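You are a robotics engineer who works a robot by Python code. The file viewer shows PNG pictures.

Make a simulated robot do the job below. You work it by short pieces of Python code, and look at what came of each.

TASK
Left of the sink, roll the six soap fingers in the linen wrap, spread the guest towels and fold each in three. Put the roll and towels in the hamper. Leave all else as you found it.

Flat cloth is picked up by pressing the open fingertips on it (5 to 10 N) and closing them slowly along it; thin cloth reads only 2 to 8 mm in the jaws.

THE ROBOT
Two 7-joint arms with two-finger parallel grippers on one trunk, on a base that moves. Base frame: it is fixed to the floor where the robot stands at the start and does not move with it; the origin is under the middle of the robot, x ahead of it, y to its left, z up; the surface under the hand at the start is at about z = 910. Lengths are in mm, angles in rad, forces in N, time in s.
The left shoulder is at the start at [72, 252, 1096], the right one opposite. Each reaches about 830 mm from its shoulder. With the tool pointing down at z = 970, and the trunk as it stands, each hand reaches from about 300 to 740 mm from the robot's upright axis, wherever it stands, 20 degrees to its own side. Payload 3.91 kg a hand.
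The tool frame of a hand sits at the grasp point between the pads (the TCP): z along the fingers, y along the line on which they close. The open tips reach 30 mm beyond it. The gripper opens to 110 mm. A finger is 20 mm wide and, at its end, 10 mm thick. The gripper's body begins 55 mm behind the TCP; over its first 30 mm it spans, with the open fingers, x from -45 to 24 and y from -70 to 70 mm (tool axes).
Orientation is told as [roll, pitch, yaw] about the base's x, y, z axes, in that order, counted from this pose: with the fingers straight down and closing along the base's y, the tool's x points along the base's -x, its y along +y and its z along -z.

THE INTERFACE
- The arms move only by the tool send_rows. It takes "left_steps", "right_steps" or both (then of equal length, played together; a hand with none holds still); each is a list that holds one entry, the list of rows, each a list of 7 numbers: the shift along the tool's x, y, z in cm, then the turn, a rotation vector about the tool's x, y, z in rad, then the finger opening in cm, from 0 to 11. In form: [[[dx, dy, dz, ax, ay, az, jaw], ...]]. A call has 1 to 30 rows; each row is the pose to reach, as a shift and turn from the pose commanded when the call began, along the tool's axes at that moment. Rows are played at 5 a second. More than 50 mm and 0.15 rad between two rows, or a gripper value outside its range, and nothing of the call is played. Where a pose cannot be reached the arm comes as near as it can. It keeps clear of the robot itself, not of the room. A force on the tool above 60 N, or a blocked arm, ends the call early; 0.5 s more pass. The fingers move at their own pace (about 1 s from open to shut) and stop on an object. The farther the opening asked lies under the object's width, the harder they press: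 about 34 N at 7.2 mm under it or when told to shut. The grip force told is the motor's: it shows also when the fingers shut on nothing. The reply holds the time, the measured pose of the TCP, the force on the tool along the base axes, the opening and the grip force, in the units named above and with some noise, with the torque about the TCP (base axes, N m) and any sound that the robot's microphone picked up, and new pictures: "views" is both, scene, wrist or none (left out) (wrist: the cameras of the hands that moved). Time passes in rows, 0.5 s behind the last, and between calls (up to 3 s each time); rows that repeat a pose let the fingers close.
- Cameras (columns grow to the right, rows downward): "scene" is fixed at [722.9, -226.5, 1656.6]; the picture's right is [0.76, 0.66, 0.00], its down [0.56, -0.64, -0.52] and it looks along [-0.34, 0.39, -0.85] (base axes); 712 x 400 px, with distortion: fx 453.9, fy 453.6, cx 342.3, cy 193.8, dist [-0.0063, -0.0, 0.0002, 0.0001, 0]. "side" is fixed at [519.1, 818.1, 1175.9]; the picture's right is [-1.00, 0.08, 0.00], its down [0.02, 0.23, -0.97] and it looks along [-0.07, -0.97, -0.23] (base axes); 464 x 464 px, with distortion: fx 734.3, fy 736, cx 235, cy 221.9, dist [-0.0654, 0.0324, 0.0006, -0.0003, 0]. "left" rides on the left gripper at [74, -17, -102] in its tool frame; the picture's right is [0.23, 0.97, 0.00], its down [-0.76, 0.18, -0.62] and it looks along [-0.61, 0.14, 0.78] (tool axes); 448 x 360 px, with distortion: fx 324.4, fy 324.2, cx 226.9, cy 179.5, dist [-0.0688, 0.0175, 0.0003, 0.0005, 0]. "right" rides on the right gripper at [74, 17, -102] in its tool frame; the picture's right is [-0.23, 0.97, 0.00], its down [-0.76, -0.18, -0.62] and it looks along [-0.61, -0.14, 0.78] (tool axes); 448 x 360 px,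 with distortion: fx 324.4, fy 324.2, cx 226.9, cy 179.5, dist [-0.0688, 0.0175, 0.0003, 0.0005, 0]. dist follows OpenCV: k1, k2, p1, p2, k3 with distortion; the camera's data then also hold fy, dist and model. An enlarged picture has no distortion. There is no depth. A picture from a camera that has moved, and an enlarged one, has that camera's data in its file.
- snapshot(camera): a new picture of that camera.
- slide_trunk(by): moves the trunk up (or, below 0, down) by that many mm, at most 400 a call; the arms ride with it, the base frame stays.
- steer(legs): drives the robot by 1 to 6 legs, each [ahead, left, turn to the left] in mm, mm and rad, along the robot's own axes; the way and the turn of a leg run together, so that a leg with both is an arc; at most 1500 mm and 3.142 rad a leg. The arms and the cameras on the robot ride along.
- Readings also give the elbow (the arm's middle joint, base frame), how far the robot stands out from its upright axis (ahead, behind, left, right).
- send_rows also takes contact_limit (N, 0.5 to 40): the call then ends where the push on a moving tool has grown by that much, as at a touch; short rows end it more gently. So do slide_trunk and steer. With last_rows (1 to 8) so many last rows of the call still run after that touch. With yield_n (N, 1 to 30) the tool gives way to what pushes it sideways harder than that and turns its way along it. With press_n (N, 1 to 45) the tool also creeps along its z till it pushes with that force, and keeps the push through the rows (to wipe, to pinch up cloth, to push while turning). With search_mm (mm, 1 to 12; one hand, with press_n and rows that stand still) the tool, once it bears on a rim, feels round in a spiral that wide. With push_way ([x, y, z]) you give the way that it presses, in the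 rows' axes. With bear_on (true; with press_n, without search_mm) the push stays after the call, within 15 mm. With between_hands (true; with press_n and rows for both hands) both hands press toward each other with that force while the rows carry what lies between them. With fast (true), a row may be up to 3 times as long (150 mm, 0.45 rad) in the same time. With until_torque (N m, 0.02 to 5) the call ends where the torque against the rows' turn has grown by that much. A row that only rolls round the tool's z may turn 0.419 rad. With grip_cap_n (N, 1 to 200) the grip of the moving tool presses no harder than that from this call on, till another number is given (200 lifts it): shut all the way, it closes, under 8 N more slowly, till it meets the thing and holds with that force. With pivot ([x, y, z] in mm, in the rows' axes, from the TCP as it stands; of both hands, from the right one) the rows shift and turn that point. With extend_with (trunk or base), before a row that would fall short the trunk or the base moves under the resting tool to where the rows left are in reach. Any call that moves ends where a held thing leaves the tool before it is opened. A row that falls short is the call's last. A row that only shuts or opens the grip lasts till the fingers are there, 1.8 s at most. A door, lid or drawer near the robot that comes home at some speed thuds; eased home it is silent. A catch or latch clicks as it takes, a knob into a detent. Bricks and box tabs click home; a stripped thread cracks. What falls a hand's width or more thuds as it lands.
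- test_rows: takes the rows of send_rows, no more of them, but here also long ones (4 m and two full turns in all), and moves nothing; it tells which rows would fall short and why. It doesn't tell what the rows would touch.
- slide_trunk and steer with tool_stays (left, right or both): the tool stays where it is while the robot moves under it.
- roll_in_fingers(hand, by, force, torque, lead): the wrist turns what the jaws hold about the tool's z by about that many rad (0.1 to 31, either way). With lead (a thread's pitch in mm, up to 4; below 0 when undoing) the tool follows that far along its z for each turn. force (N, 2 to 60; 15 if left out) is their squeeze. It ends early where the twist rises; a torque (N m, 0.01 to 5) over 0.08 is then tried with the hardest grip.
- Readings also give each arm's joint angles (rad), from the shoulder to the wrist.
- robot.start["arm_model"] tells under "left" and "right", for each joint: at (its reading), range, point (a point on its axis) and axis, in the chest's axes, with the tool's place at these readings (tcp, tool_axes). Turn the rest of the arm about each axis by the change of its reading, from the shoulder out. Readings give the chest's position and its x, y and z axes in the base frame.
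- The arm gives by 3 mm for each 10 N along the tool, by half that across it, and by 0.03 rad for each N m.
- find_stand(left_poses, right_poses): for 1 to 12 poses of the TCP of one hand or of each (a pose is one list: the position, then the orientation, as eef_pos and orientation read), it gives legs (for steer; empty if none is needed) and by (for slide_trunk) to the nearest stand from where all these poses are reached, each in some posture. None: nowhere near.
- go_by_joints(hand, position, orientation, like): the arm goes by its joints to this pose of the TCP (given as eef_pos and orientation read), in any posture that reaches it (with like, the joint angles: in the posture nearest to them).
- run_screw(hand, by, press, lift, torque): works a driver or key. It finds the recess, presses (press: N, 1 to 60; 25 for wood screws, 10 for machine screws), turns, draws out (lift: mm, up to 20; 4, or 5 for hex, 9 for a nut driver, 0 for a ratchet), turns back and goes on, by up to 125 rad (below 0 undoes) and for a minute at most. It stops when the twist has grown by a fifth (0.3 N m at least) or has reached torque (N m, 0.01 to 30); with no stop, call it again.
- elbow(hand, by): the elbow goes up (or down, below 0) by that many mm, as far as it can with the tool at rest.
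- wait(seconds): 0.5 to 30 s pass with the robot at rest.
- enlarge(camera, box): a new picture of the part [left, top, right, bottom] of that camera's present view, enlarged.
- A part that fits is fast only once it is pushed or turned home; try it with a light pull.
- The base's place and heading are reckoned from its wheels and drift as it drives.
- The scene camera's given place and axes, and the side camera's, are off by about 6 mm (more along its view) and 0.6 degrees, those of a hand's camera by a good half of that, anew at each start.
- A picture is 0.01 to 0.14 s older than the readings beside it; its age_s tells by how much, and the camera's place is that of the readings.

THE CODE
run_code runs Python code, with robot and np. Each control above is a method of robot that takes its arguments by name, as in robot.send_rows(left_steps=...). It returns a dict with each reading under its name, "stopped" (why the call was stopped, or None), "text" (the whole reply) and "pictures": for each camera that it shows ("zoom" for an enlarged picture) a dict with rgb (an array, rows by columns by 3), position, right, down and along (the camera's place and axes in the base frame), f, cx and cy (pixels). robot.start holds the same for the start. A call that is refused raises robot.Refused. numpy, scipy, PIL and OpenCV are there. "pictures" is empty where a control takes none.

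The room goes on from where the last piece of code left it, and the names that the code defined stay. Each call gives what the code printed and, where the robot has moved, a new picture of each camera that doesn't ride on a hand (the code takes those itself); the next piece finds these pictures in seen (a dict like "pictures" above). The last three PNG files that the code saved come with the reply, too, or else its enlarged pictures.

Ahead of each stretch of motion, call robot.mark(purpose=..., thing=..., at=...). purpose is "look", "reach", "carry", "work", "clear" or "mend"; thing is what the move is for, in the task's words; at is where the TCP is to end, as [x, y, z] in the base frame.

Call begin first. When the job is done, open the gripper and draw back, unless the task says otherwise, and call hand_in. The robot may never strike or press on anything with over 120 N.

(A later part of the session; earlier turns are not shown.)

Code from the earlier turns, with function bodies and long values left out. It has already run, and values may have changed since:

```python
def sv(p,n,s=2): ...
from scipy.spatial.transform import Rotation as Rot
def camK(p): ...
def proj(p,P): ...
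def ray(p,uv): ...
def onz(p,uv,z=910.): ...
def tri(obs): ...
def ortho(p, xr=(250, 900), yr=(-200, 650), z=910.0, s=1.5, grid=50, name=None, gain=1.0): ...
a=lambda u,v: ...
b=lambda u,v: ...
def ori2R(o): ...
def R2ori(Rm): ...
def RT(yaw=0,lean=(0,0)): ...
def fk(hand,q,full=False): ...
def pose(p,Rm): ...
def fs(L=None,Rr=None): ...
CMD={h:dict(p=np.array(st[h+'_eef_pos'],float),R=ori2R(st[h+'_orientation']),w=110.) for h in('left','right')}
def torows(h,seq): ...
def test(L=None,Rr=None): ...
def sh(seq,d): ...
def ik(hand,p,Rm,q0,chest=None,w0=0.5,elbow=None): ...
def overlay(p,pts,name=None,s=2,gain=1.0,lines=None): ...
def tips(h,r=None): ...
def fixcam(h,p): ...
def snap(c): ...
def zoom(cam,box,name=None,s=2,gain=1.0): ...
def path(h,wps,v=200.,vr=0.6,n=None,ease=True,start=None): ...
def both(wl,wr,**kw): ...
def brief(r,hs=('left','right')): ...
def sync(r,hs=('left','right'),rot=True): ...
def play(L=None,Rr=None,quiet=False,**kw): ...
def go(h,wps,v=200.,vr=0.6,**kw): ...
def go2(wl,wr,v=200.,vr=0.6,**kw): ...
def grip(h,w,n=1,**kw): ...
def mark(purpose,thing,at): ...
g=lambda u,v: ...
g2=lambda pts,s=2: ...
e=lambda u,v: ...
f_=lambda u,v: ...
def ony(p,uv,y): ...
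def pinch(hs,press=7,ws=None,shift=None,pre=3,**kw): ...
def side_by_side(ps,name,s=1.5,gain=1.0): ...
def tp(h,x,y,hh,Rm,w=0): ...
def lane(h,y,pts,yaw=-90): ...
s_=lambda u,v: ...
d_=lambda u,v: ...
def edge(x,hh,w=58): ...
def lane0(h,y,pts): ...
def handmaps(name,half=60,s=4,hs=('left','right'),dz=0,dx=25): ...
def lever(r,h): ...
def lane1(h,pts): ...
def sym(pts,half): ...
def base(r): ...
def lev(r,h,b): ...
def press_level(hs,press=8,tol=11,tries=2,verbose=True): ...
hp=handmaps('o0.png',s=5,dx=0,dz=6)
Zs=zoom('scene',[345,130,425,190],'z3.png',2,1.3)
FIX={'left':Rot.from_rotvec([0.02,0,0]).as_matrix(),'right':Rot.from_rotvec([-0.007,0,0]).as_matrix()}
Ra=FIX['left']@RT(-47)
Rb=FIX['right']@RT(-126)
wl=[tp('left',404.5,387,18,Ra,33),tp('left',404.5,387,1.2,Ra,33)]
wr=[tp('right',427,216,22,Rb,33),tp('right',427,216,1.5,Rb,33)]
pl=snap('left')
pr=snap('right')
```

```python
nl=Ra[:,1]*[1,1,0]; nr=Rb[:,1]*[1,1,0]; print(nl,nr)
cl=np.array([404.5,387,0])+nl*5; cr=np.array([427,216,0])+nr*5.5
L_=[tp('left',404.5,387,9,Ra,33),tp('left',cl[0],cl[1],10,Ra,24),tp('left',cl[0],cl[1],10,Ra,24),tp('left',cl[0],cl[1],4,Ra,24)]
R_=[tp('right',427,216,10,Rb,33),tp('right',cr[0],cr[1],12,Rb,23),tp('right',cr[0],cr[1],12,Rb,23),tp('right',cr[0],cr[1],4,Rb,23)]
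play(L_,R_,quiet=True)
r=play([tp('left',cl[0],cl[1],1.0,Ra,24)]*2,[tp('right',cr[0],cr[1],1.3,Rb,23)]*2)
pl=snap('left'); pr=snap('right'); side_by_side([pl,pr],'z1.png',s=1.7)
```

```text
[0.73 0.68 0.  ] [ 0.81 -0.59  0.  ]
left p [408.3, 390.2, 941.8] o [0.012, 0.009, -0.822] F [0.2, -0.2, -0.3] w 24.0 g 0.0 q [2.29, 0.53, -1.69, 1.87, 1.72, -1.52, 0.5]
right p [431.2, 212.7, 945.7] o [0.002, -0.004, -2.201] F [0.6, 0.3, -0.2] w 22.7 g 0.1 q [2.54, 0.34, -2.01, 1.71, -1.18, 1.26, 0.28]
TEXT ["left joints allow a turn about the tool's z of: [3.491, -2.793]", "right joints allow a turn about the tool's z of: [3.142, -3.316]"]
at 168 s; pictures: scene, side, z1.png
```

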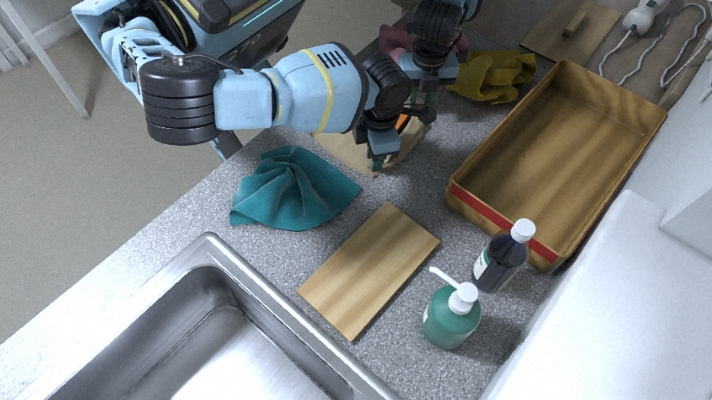

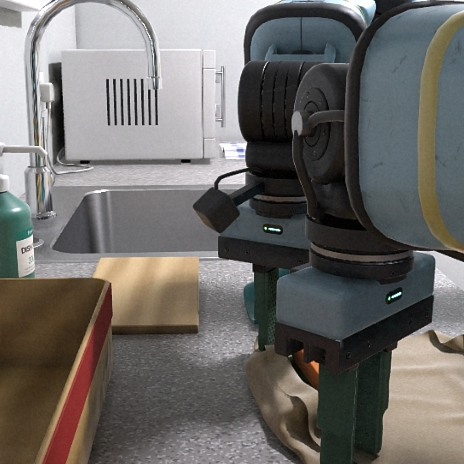

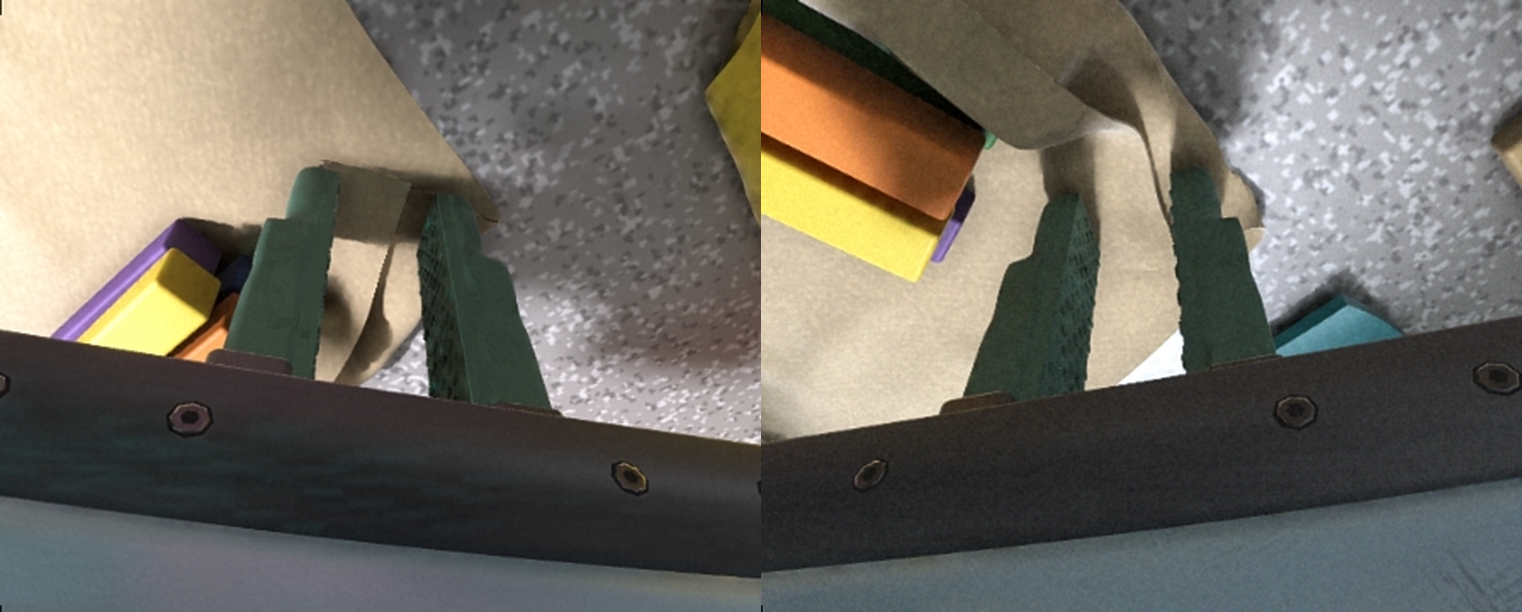

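```python
L_=[];R_=[]
for i in range(0,6):
    a_=cl-nl*11*i/5; b_=cr-nr*10.5*i/5
    L_.append(tp('left',a_[0],a_[1],0.3,Ra,24*(1-i/5))); R_.append(tp('right',b_[0],b_[1],1.1,Rb,23*(1-i/5)))
r=play(L_+[L_[-1]]*2,R_+[R_[-1]]*2,grip_cap_n=15)
pl=snap('left'); pr=snap('right'); side_by_side([pl,pr],'z1.png',s=1.7)
```

```text
left p [400.2, 382.4, 941.2] o [0.012, 0.009, -0.822] F [0.2, 0.0, 0.1] w 1.6 g 14.6 q [2.29, 0.52, -1.69, 1.88, 1.72, -1.52, 0.53]
right p [422.7, 218.2, 946.0] o [0.003, -0.002, -2.194] F [0.8, -0.1, 1.5] w 2.0 g 16.9 q [2.54, 0.33, -2.0, 1.74, -1.18, 1.25, 0.3]
TEXT ["left joints allow a turn about the tool's z of: [3.491, -2.443]", "right joints allow a turn about the tool's z of: [3.142, -3.316]"]
at 170 s; pictures: scene, side, z1.png
```

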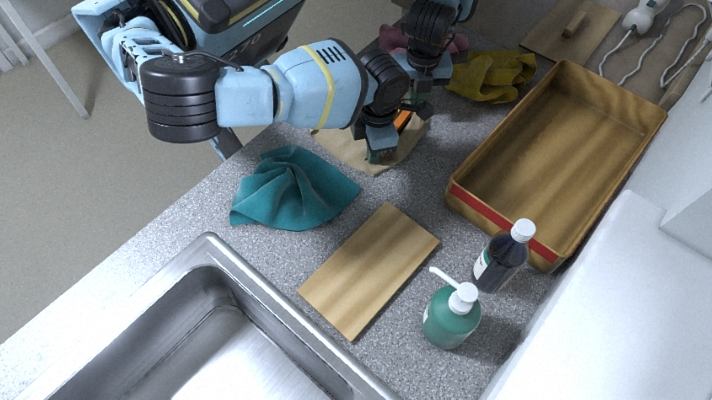

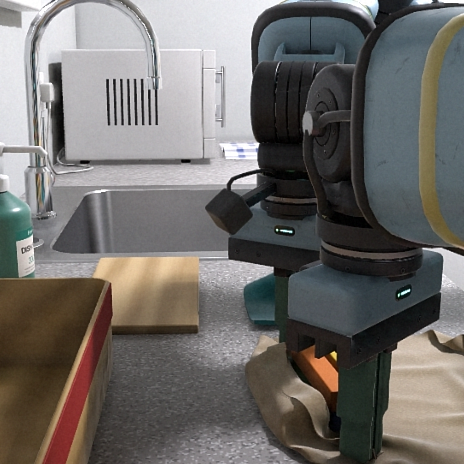

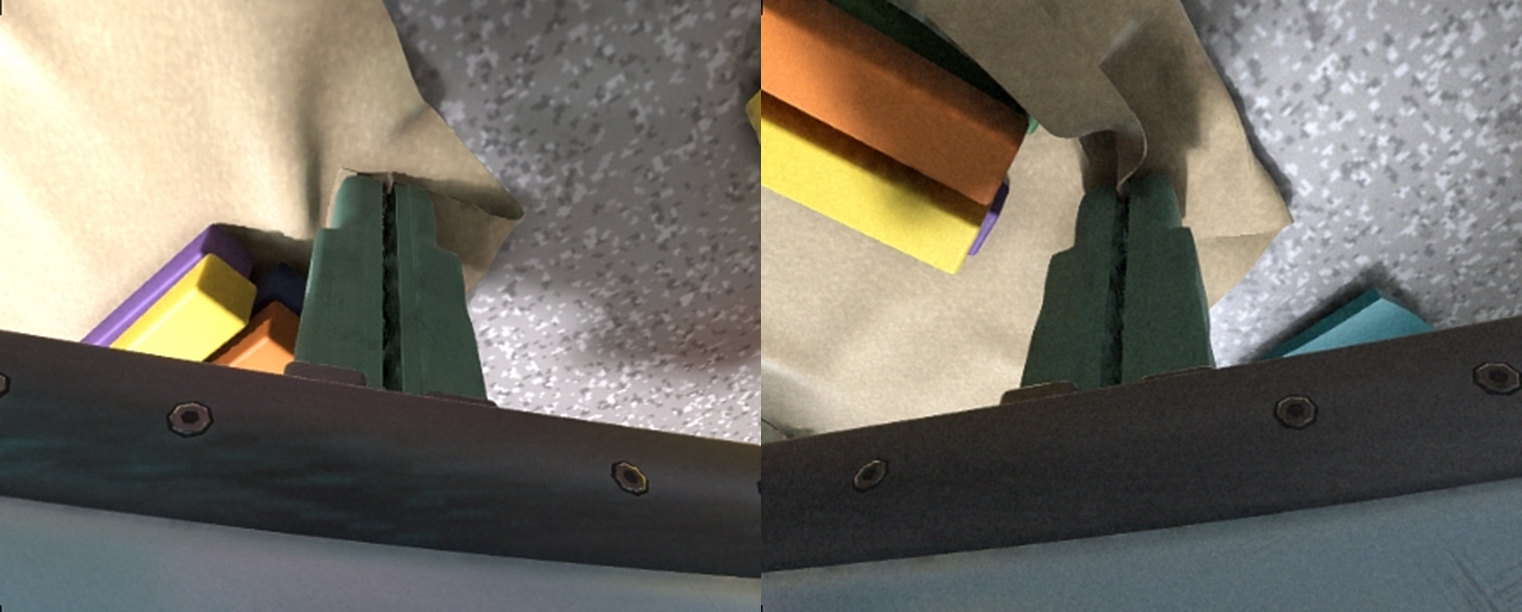

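```python
def fr(h,yaw,lean=(0,0)): return FIX[h]@RT(yaw,lean)
wl=[tp('left',408,385,22,fr('left',-52)),tp('left',450,394,45,fr('left',-70)),tp('left',495,399,30,fr('left',-85)),tp('left',515,400,12,fr('left',-90))]
wr=[tp('right',430,215,22,fr('right',-122)),tp('right',468,205,45,fr('right',-108)),tp('right',506,200,30,fr('right',-95)),tp('right',524,199,12,fr('right',-90))]
mark('mend','linen wrap',(520,300,955))
r=go2(wl,wr,v=60,vr=0.5)
pl=snap('left'); pr=snap('right'); side_by_side([pl,pr],'z1.png',s=1.7)
zoom('side',[130,284,400,464],'z2.png',2,1.2)
```

```text
left p [515.5, 399.2, 952.4] o [0.005, 0.018, -1.571] F [-0.3, -0.2, -0.3] w 1.6 g 14.6 q [2.24, 0.4, -1.66, 1.39, 1.7, -1.58, -0.58]
right p [523.8, 198.7, 956.3] o [0.003, -0.011, -1.572] F [0.0, 0.3, -0.4] w 2.0 g 17.0 q [2.4, 0.26, -1.91, 1.29, -1.23, 1.42, -0.62]
TEXT ["left joints allow a turn about the tool's z of: [2.269, -3.665]", "right joints allow a turn about the tool's z of: [3.84, -2.269]"]
at 173 s; pictures: scene, side, z1.png, z2.png
```

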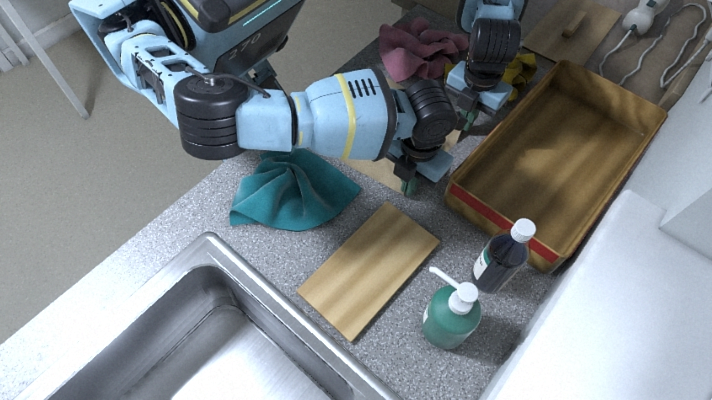

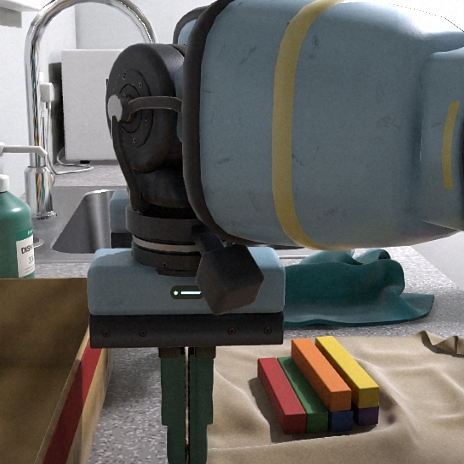

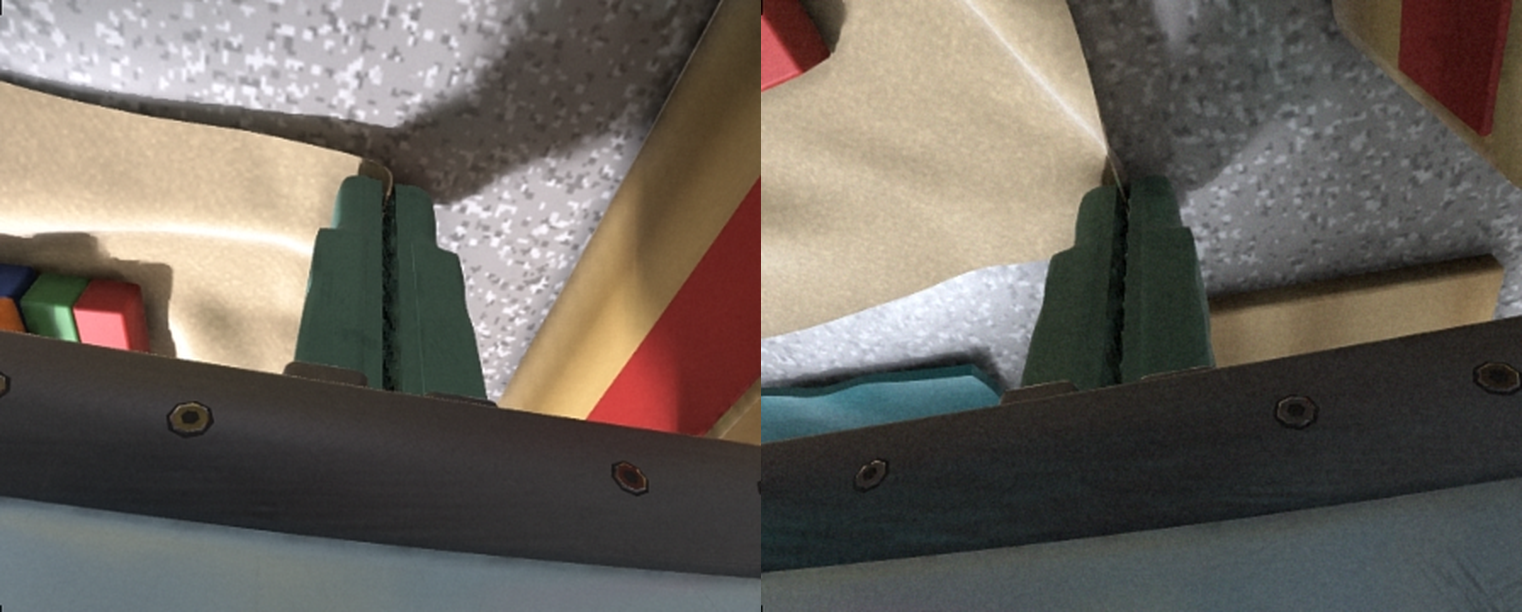

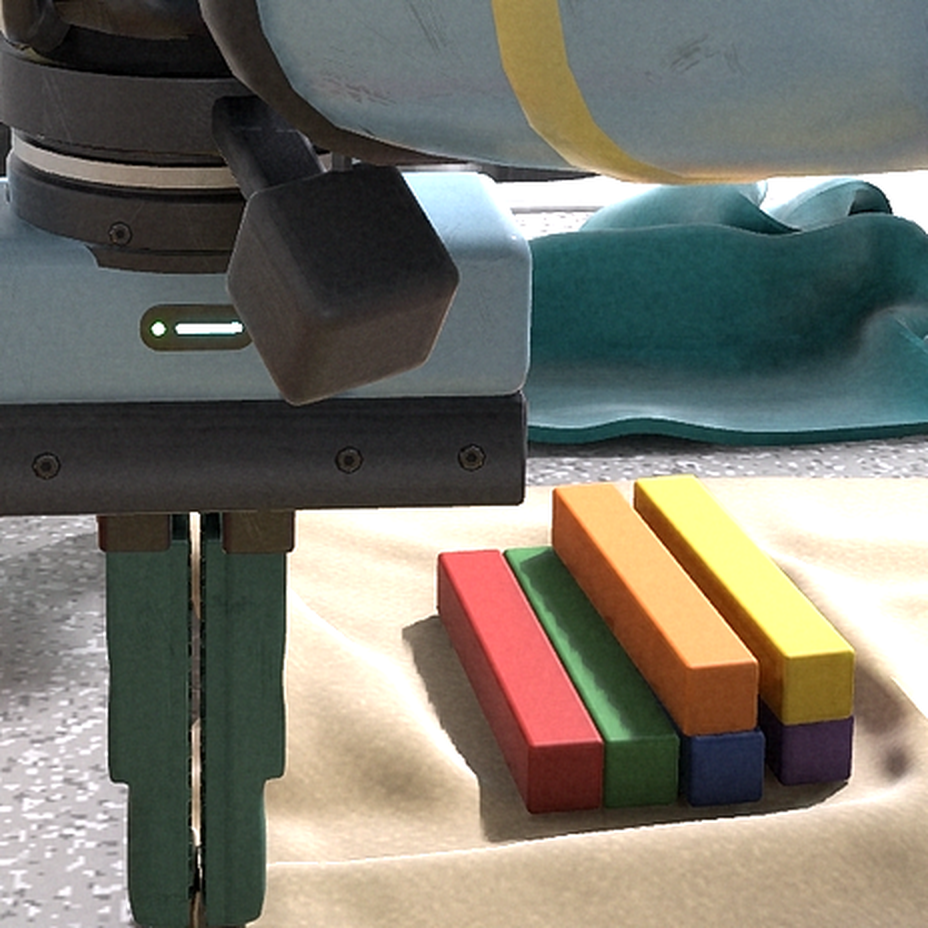

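```python
wl=[tp('left',536,405,6,fr('left',-90))]; wr=[tp('right',539,195,6,fr('right',-90))]
r=go2(wl,wr,v=40)
play([tp('left',538,405,6,fr('left',-90),12),tp('left',540,405,8,fr('left',-90),20)],[tp('right',541,195,6,fr('right',-90),12),tp('right',543,195,8,fr('right',-90),20)],quiet=True)
mark('mend','red soap finger',(470,300,1000))
wl=[tp('left',540,407,40,fr('left',-85),24),tp('left',520,490,150,fr('left',-10),28)]
wr=[tp('right',541,197,40,fr('right',-85),30),tp('right',470,298,70,fr('right',5),110)]
r=go2(wl,wr,v=140,vr=0.7)
pr=snap('right'); overlay(pr,None,'z1.png',s=2)
ortho(pr,xr=(380,580),yr=(180,420),s=4,z=931,grid=10,name='o0.png')
Zs=zoom('scene',[335,90,495,210],'z3.png',2,1.1)
```

```text
left p [536.0, 403.9, 946.7] o [0.003, 0.018, -1.571] F [-0.2, -0.2, -0.4] w 1.6 g 14.3 q [2.22, 0.37, -1.66, 1.29, 1.68, -1.58, -0.66]
right p [538.6, 195.3, 950.0] o [0.002, -0.011, -1.572] F [0.1, 0.1, 0.1] w 2.0 g 17.1 q [2.37, 0.24, -1.91, 1.21, -1.23, 1.43, -0.67]
TEXT ["left joints allow a turn about the tool's z of: [2.269, -3.665]", "right joints allow a turn about the tool's z of: [3.84, -2.269]"]
left p [520.3, 489.4, 1089.9] o [0.019, 0.002, -0.176] F [0.2, -0.4, -0.3] w 26.7 g 0.1 q [2.5, 0.52, -1.67, 1.28, 1.86, -1.78, 0.59]
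right p [469.7, 297.7, 1014.2] o [-0.007, -0.003, 0.087] F [0.6, -0.1, -0.6] w 110.0 g 0.0 q [2.41, 0.1, -1.69, 1.29, -1.25, 1.58, -2.06]
TEXT ["left joints allow a turn about the tool's z of: [3.491, -2.443]", "right joints allow a turn about the tool's z of: [5.411, -0.873]"]
at 179 s; pictures: scene, side, z1.png, o0.png, z3.png
```

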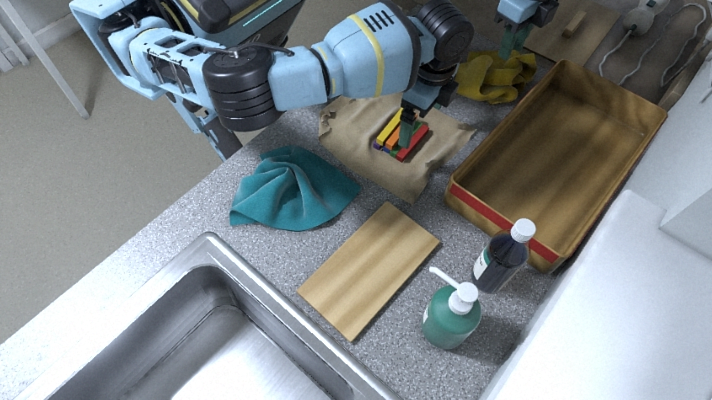

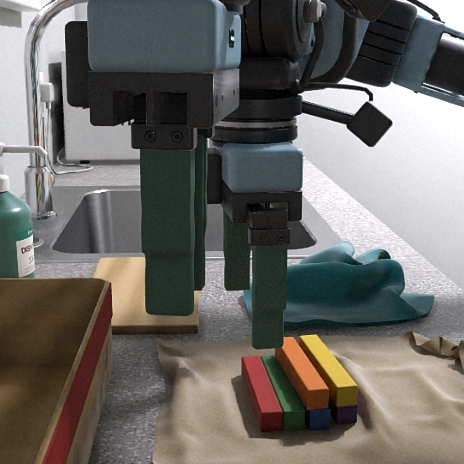

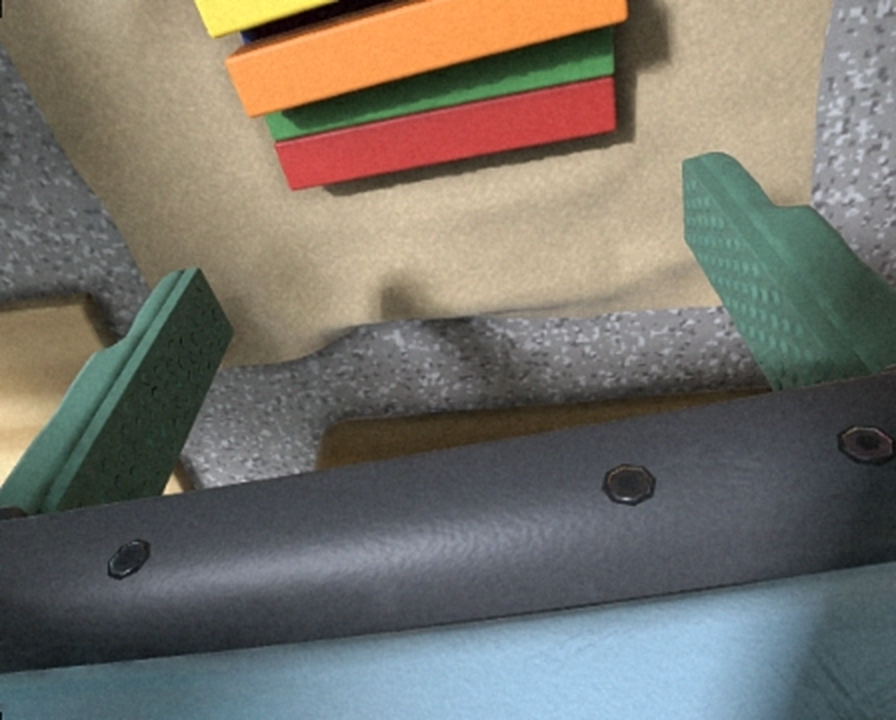

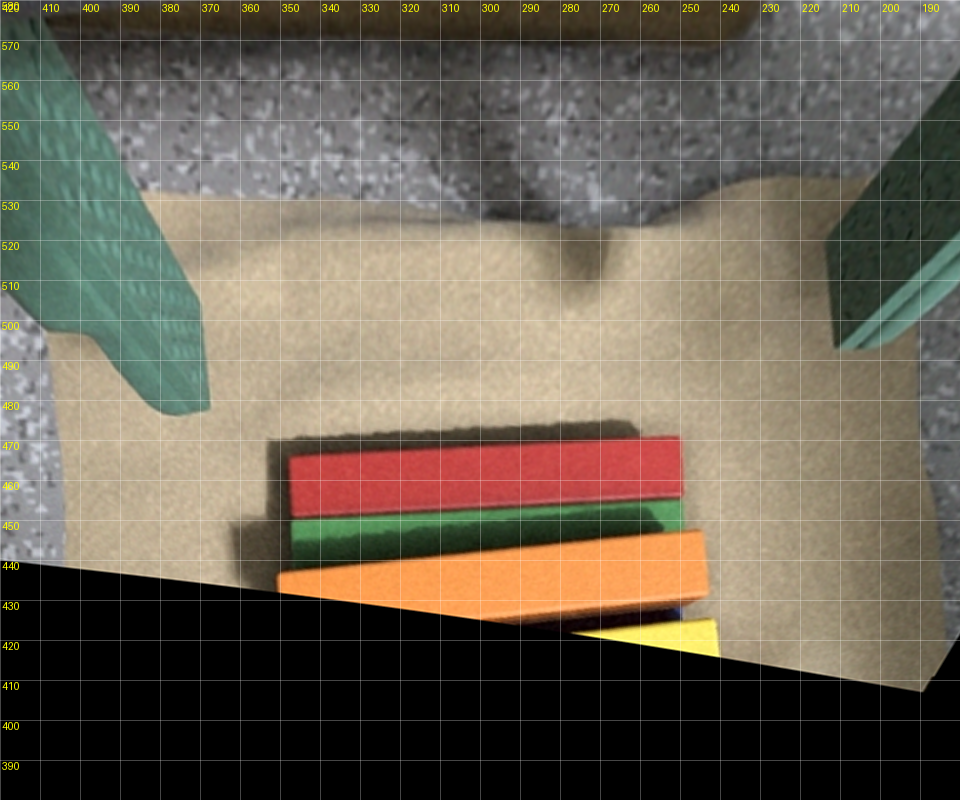

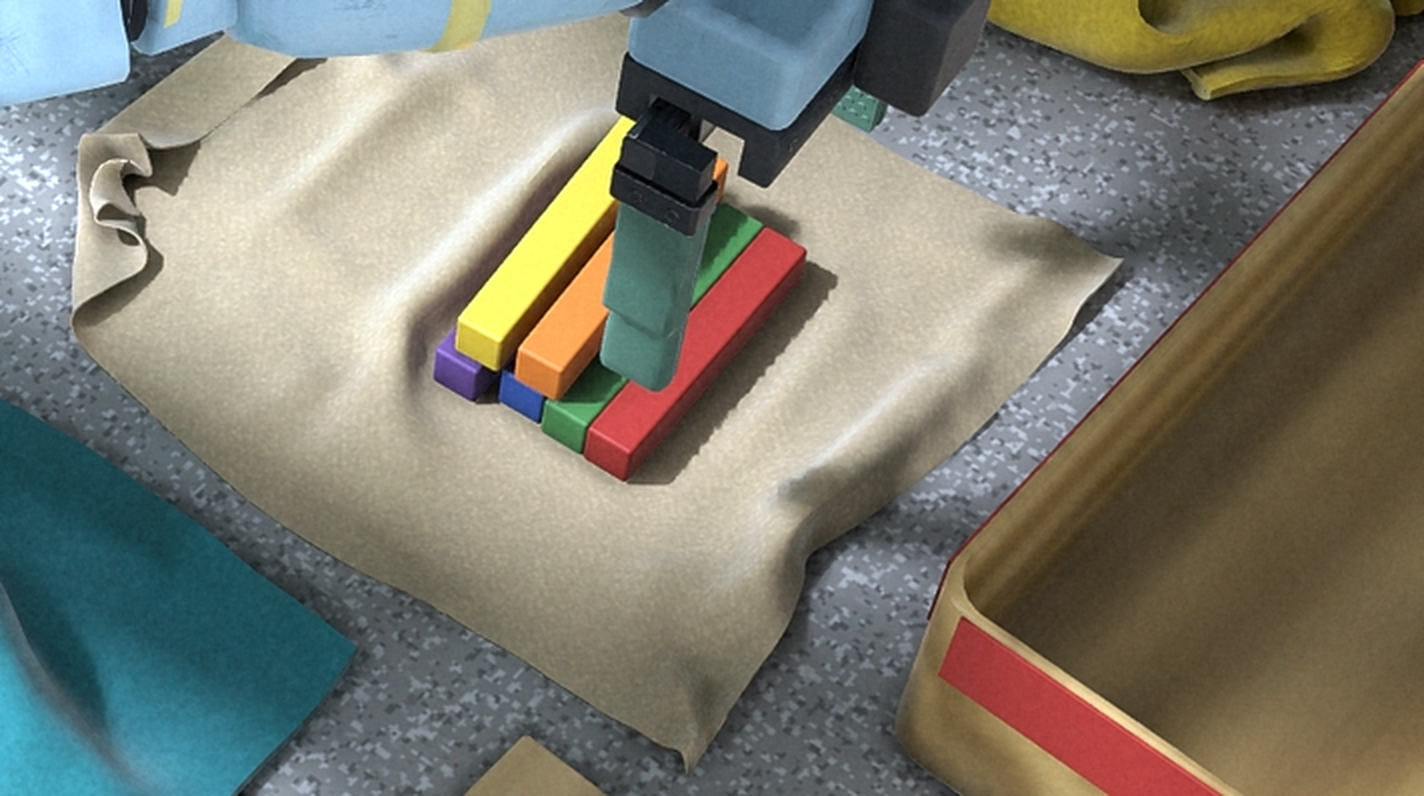

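```python
Rr_=fr('right',3)
mark('mend','red soap finger',(465,298.6,947.5))
go('right',[tp('right',465.5,298.6,25,Rr_,110)],v=80,quiet=True)
pr=snap('right'); ortho(pr,xr=(420,520),yr=(220,380),s=5,z=931,grid=10,name='o0.png'); print(tips('right'))
```

```text
[[452.18 352.93 938.36]
 [458.33 243.11 939.57]
 [472.15 354.05 938.44]
 [478.3  244.23 939.65]]
at 180 s; pictures: scene, side, o0.png
```

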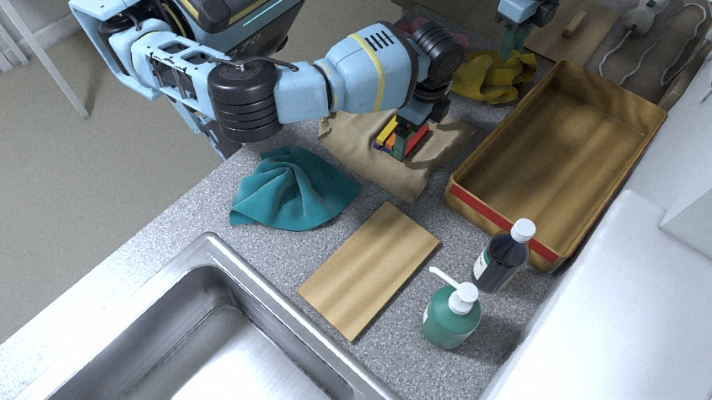

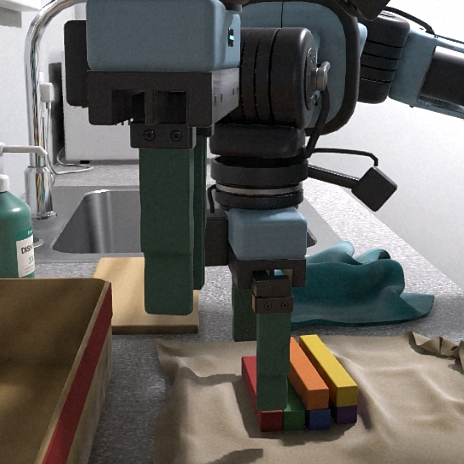

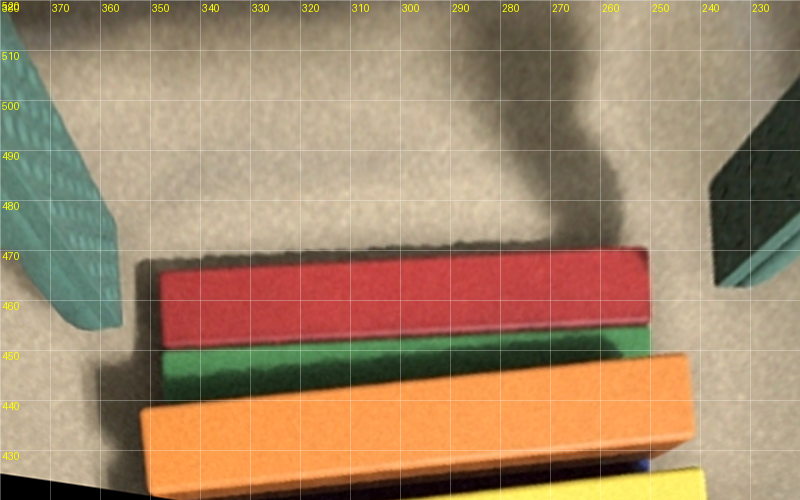

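```python
go('right',[tp('right',465.5,298.8,4,Rr_,110)],v=60,quiet=True)
r=play(Rr=[(CMD['right']['p'],Rr_,w) for w in (104,0)],grip_cap_n=12)
if 92<r['right_width']<103:
    go('right',[tp('right',466.5,298.8,23,Rr_,0),tp('right',458,298.4,24,Rr_,0),tp('right',450.5,298,22.5,Rr_,0)],v=40,quiet=True)
    r=go('right',[tp('right',450.5,298,14,Rr_,0)],v=15,contact_limit=2)
zoom('side',[220,310,380,450],'z2.png',2,1.2)
pr=snap('right'); overlay(pr,None,'z1.png',s=2)
```

```text
right p [465.5, 298.4, 948.0] o [-0.003, 0.0, 0.056] F [0.3, 0.3, -0.1] w 99.4 g 9.0 q [2.33, 0.11, -1.76, 1.36, -1.32, 1.47, -1.98]
TEXT ["right joints allow a turn about the tool's z of: [5.411, -1.047]"]
right p [450.4, 297.5, 963.3] o [-0.005, -0.002, 0.056] F [0.6, -0.1, -0.2] w 99.4 g 9.6 q [2.35, 0.13, -1.74, 1.43, -1.31, 1.48, -1.94]
STOPPED stopped in row 4 (right hand): the force on the tool changed by as much as was asked; the commanded pose now lies on the row's line, as far along as the tool got
TEXT ["right joints allow a turn about the tool's z of: [5.411, -1.047]", "stopped in row 4 (right hand): the force on the tool changed by as much as was asked; the commanded pose now lies on the row's line, as far along as the tool got"]
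at 185 s; pictures: scene, side, z2.png, z1.png
```

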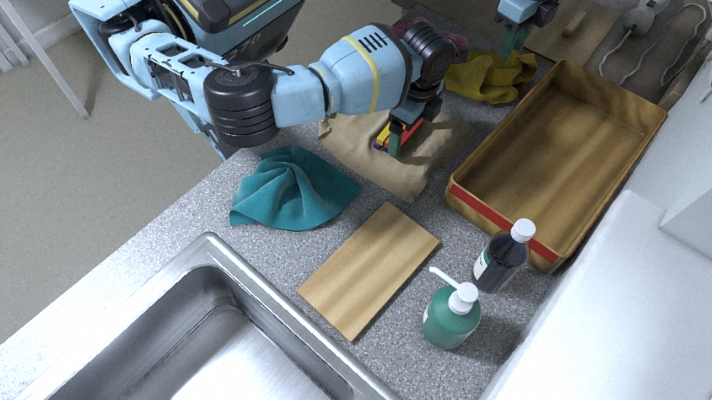

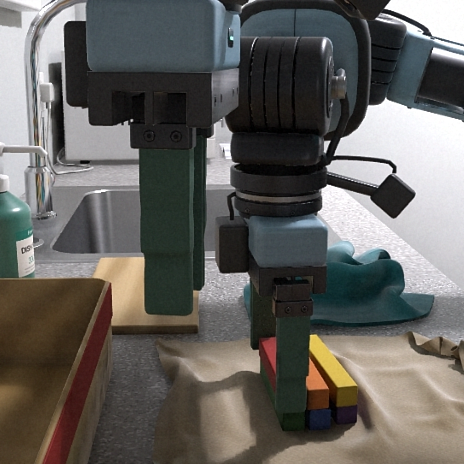

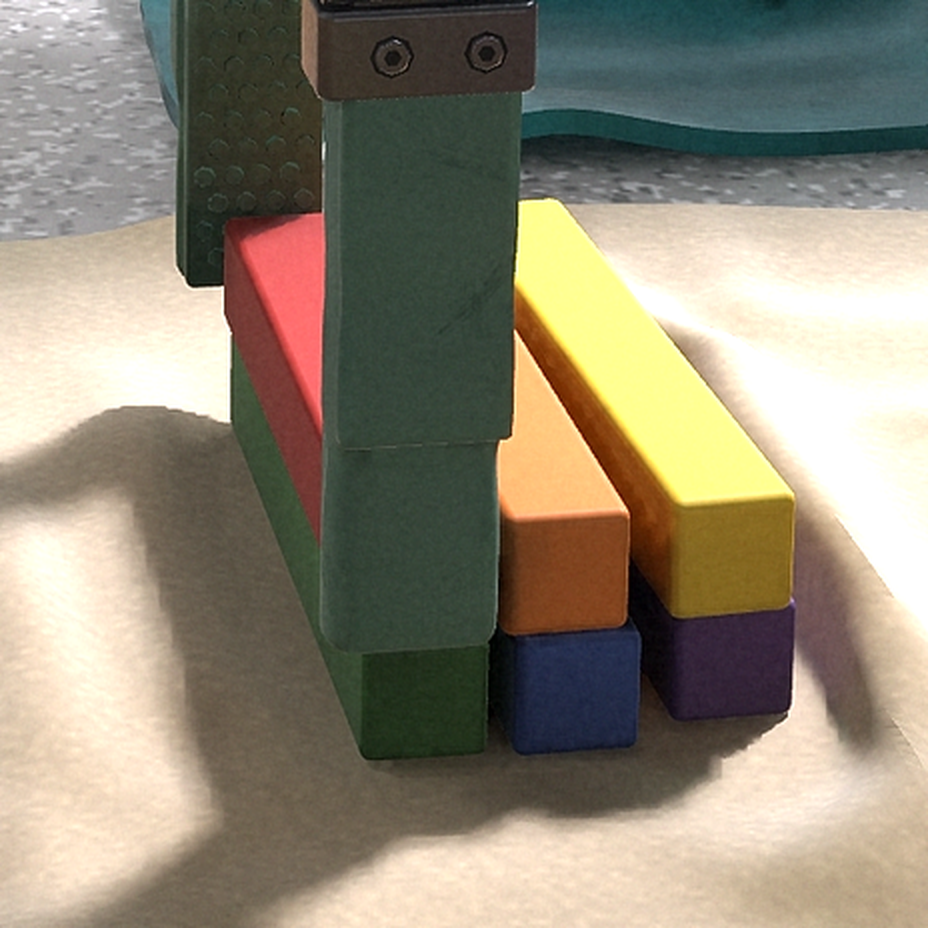

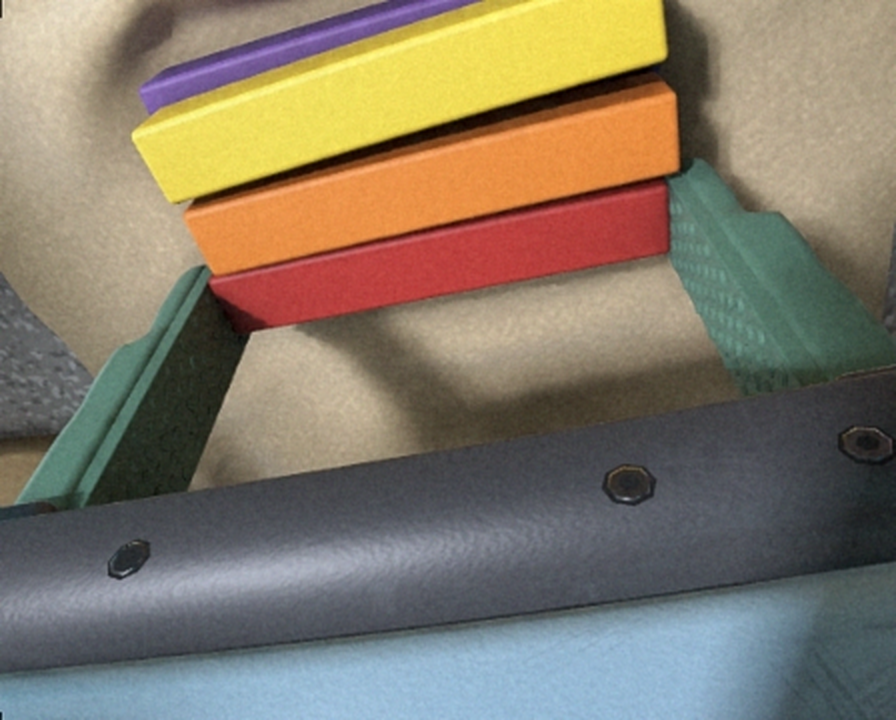

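```python
print(onz(pr,g2([(133,135),(520,0),(175,202),(666,55),(240,333),(668,250)]),947)); print(onz(pr,g2([(141,92),(440,0)]),931))
grip('right',110,quiet=True)
mark('mend','six soap fingers',(429,297,947))
Rq=fr('right',-88)
r=go('right',[tp('right',450.5,298,42,Rr_,110),tp('right',440,297,56,fr('right',-40),92),tp('right',429,297,45,Rq,78),tp('right',429,297,30,Rq,78)],v=120,vr=0.7,quiet=True)
r=go('right',[tp('right',429,297,4,Rq,78)],v=25,contact_limit=3)
if not r['stopped']:
    r=play(Rr=[(CMD['right']['p'],Rq,w) for w in (68,58,50,0)],grip_cap_n=10)
zoom('side',[220,310,380,450],'z2.png',2,1.2)
```

```text
[[408.13 247.33 947.  ]
 [398.56 320.99 947.  ]
 [422.37 249.44 947.  ]
 [411.17 344.84 947.  ]
 [455.45 250.33 947.  ]
 [450.1  345.97 947.  ]]
[[404.22 244.04 931.  ]
 [398.82 307.19 931.  ]]
right p [429.3, 297.4, 948.2] o [-0.002, -0.005, -1.534] F [0.6, -0.2, -0.4] w 77.9 g 0.0 q [2.45, 0.13, -1.89, 1.52, -1.2, 1.34, -0.31]
TEXT ["right joints allow a turn about the tool's z of: [3.665, -2.618]"]
right p [429.2, 297.3, 948.2] o [-0.002, -0.007, -1.534] F [0.3, -0.3, -0.4] w 47.9 g 9.3 q [2.45, 0.13, -1.89, 1.53, -1.2, 1.33, -0.31]
TEXT ["right joints allow a turn about the tool's z of: [3.665, -2.618]"]
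at 199 s; pictures: scene, side, z2.png
```

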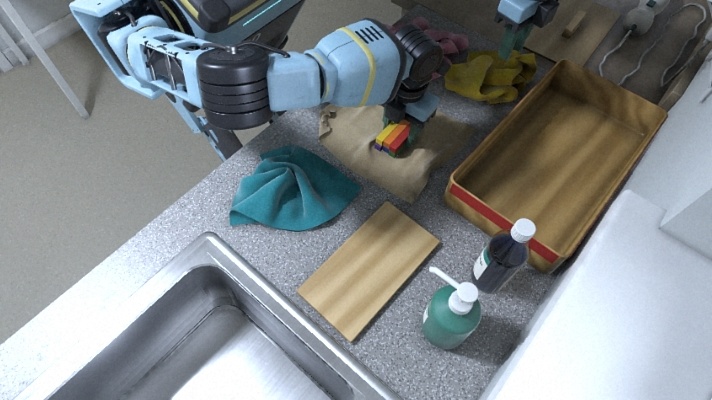

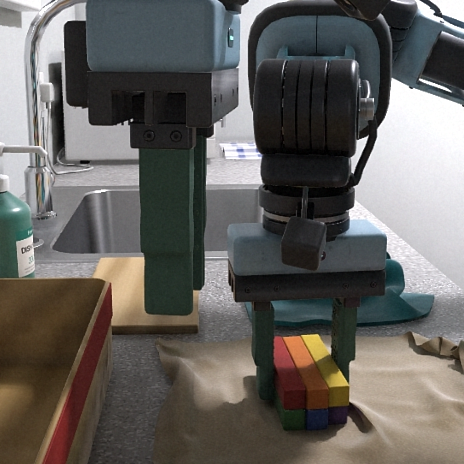

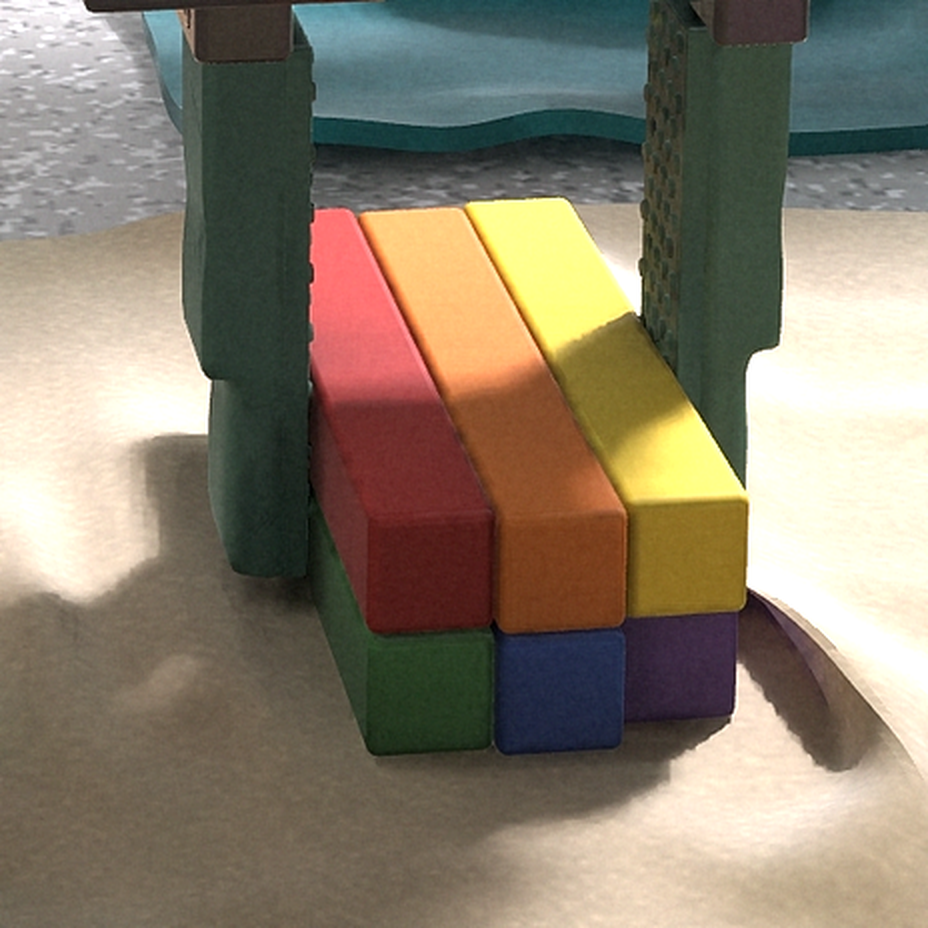

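```python
mark('reach','linen wrap',(545,300,944))
grip('right',62,quiet=True)
go('right',[tp('right',429,297,45,Rq,62)],v=100,quiet=True)
r=go2([tp('left',535,440,100,fr('left',0),26),tp('left',543,385,35,fr('left',0),26)],[tp('right',480,245,70,fr('right',-45),40),tp('right',543,215,35,fr('right',0),26)],v=140,vr=0.7)
hp=handmaps('o0.png',s=5,dx=0,dz=1)
print(test([tp('left',480,380,55,fr('left',0,(-25,0))),tp('left',405,380,38,fr('left',0,(-50,0)))],[tp('right',480,220,55,fr('right',0,(-25,0))),tp('right',405,220,38,fr('right',0,(-50,0)))]))
```

```text
left p [543.4, 384.0, 975.3] o [0.019, -0.002, -0.005] F [-0.1, 0.0, -0.2] w 26.7 g 0.2 q [2.31, 0.29, -1.73, 1.19, 1.78, -1.58, 0.88]
right p [543.4, 215.2, 979.3] o [-0.007, 0.004, 0.003] F [0.3, 0.1, -0.4] w 26.0 g 0.1 q [2.33, 0.19, -1.74, 1.11, -1.32, 1.57, -2.25]
TEXT ["left joints allow a turn about the tool's z of: [3.84, -2.094]", "right joints allow a turn about the tool's z of: [5.411, -0.698]"]
every row is in reach
at 205 s; pictures: scene, side, o0.png
```

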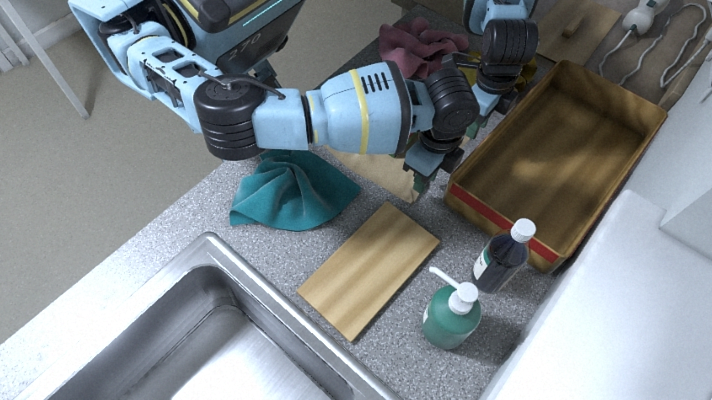

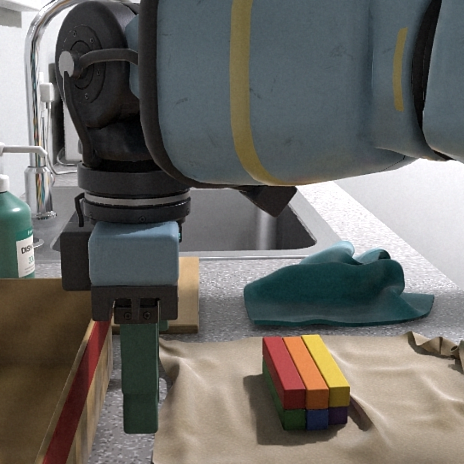

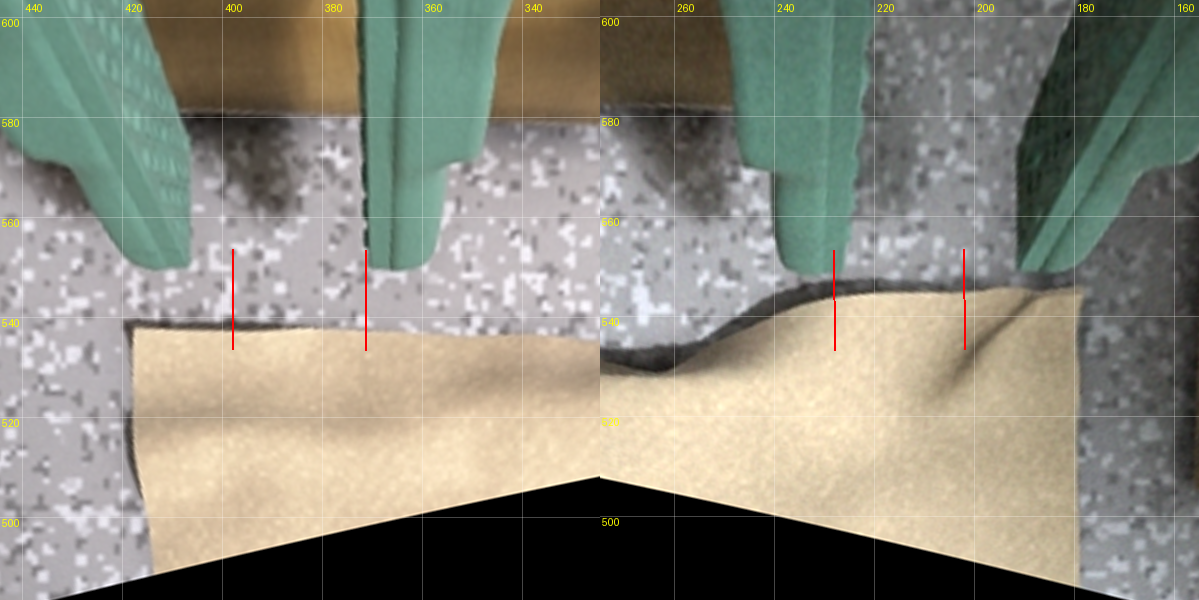

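```python
go2([tp('left',535.5,387,3,fr('left',0),26)],[tp('right',542,212,3,fr('right',0),26)],v=80,quiet=True)
r=press_level(('left','right'),tries=1)
mark('work','linen wrap',(410,300,985))
r=pinch(('left','right'),press=8,shift={'left':(0,-12,0),'right':(0,12,0)},pre=0,cap=15)
if min(r['left_width'],r['right_width'])>0.8:
    pts=[(0,14,0),(-14,38,-10),(-44,60,-25),(-80,61,-42),(-106,47,-52)]
    wl=[tp('left',535.5+dx,374-2*i/4,hh,fr('left',0,(ln,0))) for i,(dx,hh,ln) in enumerate(pts)]
    wr=[tp('right',542+dx*1.05,224+1*i/4,hh,fr('right',0,(ln,0))) for i,(dx,hh,ln) in enumerate(pts)]
    r=go2(wl,wr,v=70,vr=0.45)
pl=snap('left'); pr=snap('right'); side_by_side([pl,pr],'z1.png',s=1.7)
zoom('side',[180,284,400,464],'z2.png',2,1.2)
zoom('scene',[335,90,495,210],'z3.png',2,1.1)
```

```text
lever {'left': -9.99800006666578, 'right': 19.079992300759415} [([535.5, 386.2, 940.0], [0.7, 0.8, 9.2], [0.014, -0.005, -0.004]), ([542.2, 213.0, 944.2], [0.8, -1.1, 8.5], [-0.003, -0.002, 0.0])]
lever {'left': -13.131701580098339, 'right': -6.17966404527753} [([535.4, 386.2, 940.0], [1.0, 0.3, 6.6], [0.016, -0.005, -0.004]), ([542.3, 212.6, 944.1], [0.1, -0.4, 8.7], [0.007, -0.002, -0.002])]
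left p [535.1, 374.4, 940.0] o [0.021, -0.007, -0.004] F [0.8, 1.0, 8.9] w 1.9 g 15.2 q [2.26, 0.29, -1.73, 1.24, 1.73, -1.52, 0.93]
right p [541.7, 223.9, 944.1] o [0.007, 0.0, -0.003] F [0.6, -0.6, 8.0] w 2.0 g 14.6 q [2.27, 0.19, -1.75, 1.13, -1.35, 1.51, -2.22]
TEXT ["left joints allow a turn about the tool's z of: [3.84, -2.094]", "right joints allow a turn about the tool's z of: [5.411, -0.698]"]
left p [406.2, 372.0, 970.8] o [0.031, -0.908, -0.028] F [0.0, 0.0, -1.3] w 1.8 g 14.0 q [2.42, 0.47, -1.9, 2.36, 0.79, -1.57, 1.97]
right p [407.4, 225.3, 975.6] o [-0.01, -0.902, 0.007] F [0.7, -0.4, -0.9] w 1.9 g 13.9 q [2.5, 0.34, -1.94, 2.29, -2.27, 1.52, -1.09]
TEXT ["left joints allow a turn about the tool's z of: [5.411, -1.571]", "right joints allow a turn about the tool's z of: [4.712, -2.269]"]
at 214 s; pictures: scene, side, z1.png, z2.png, z3.png
```

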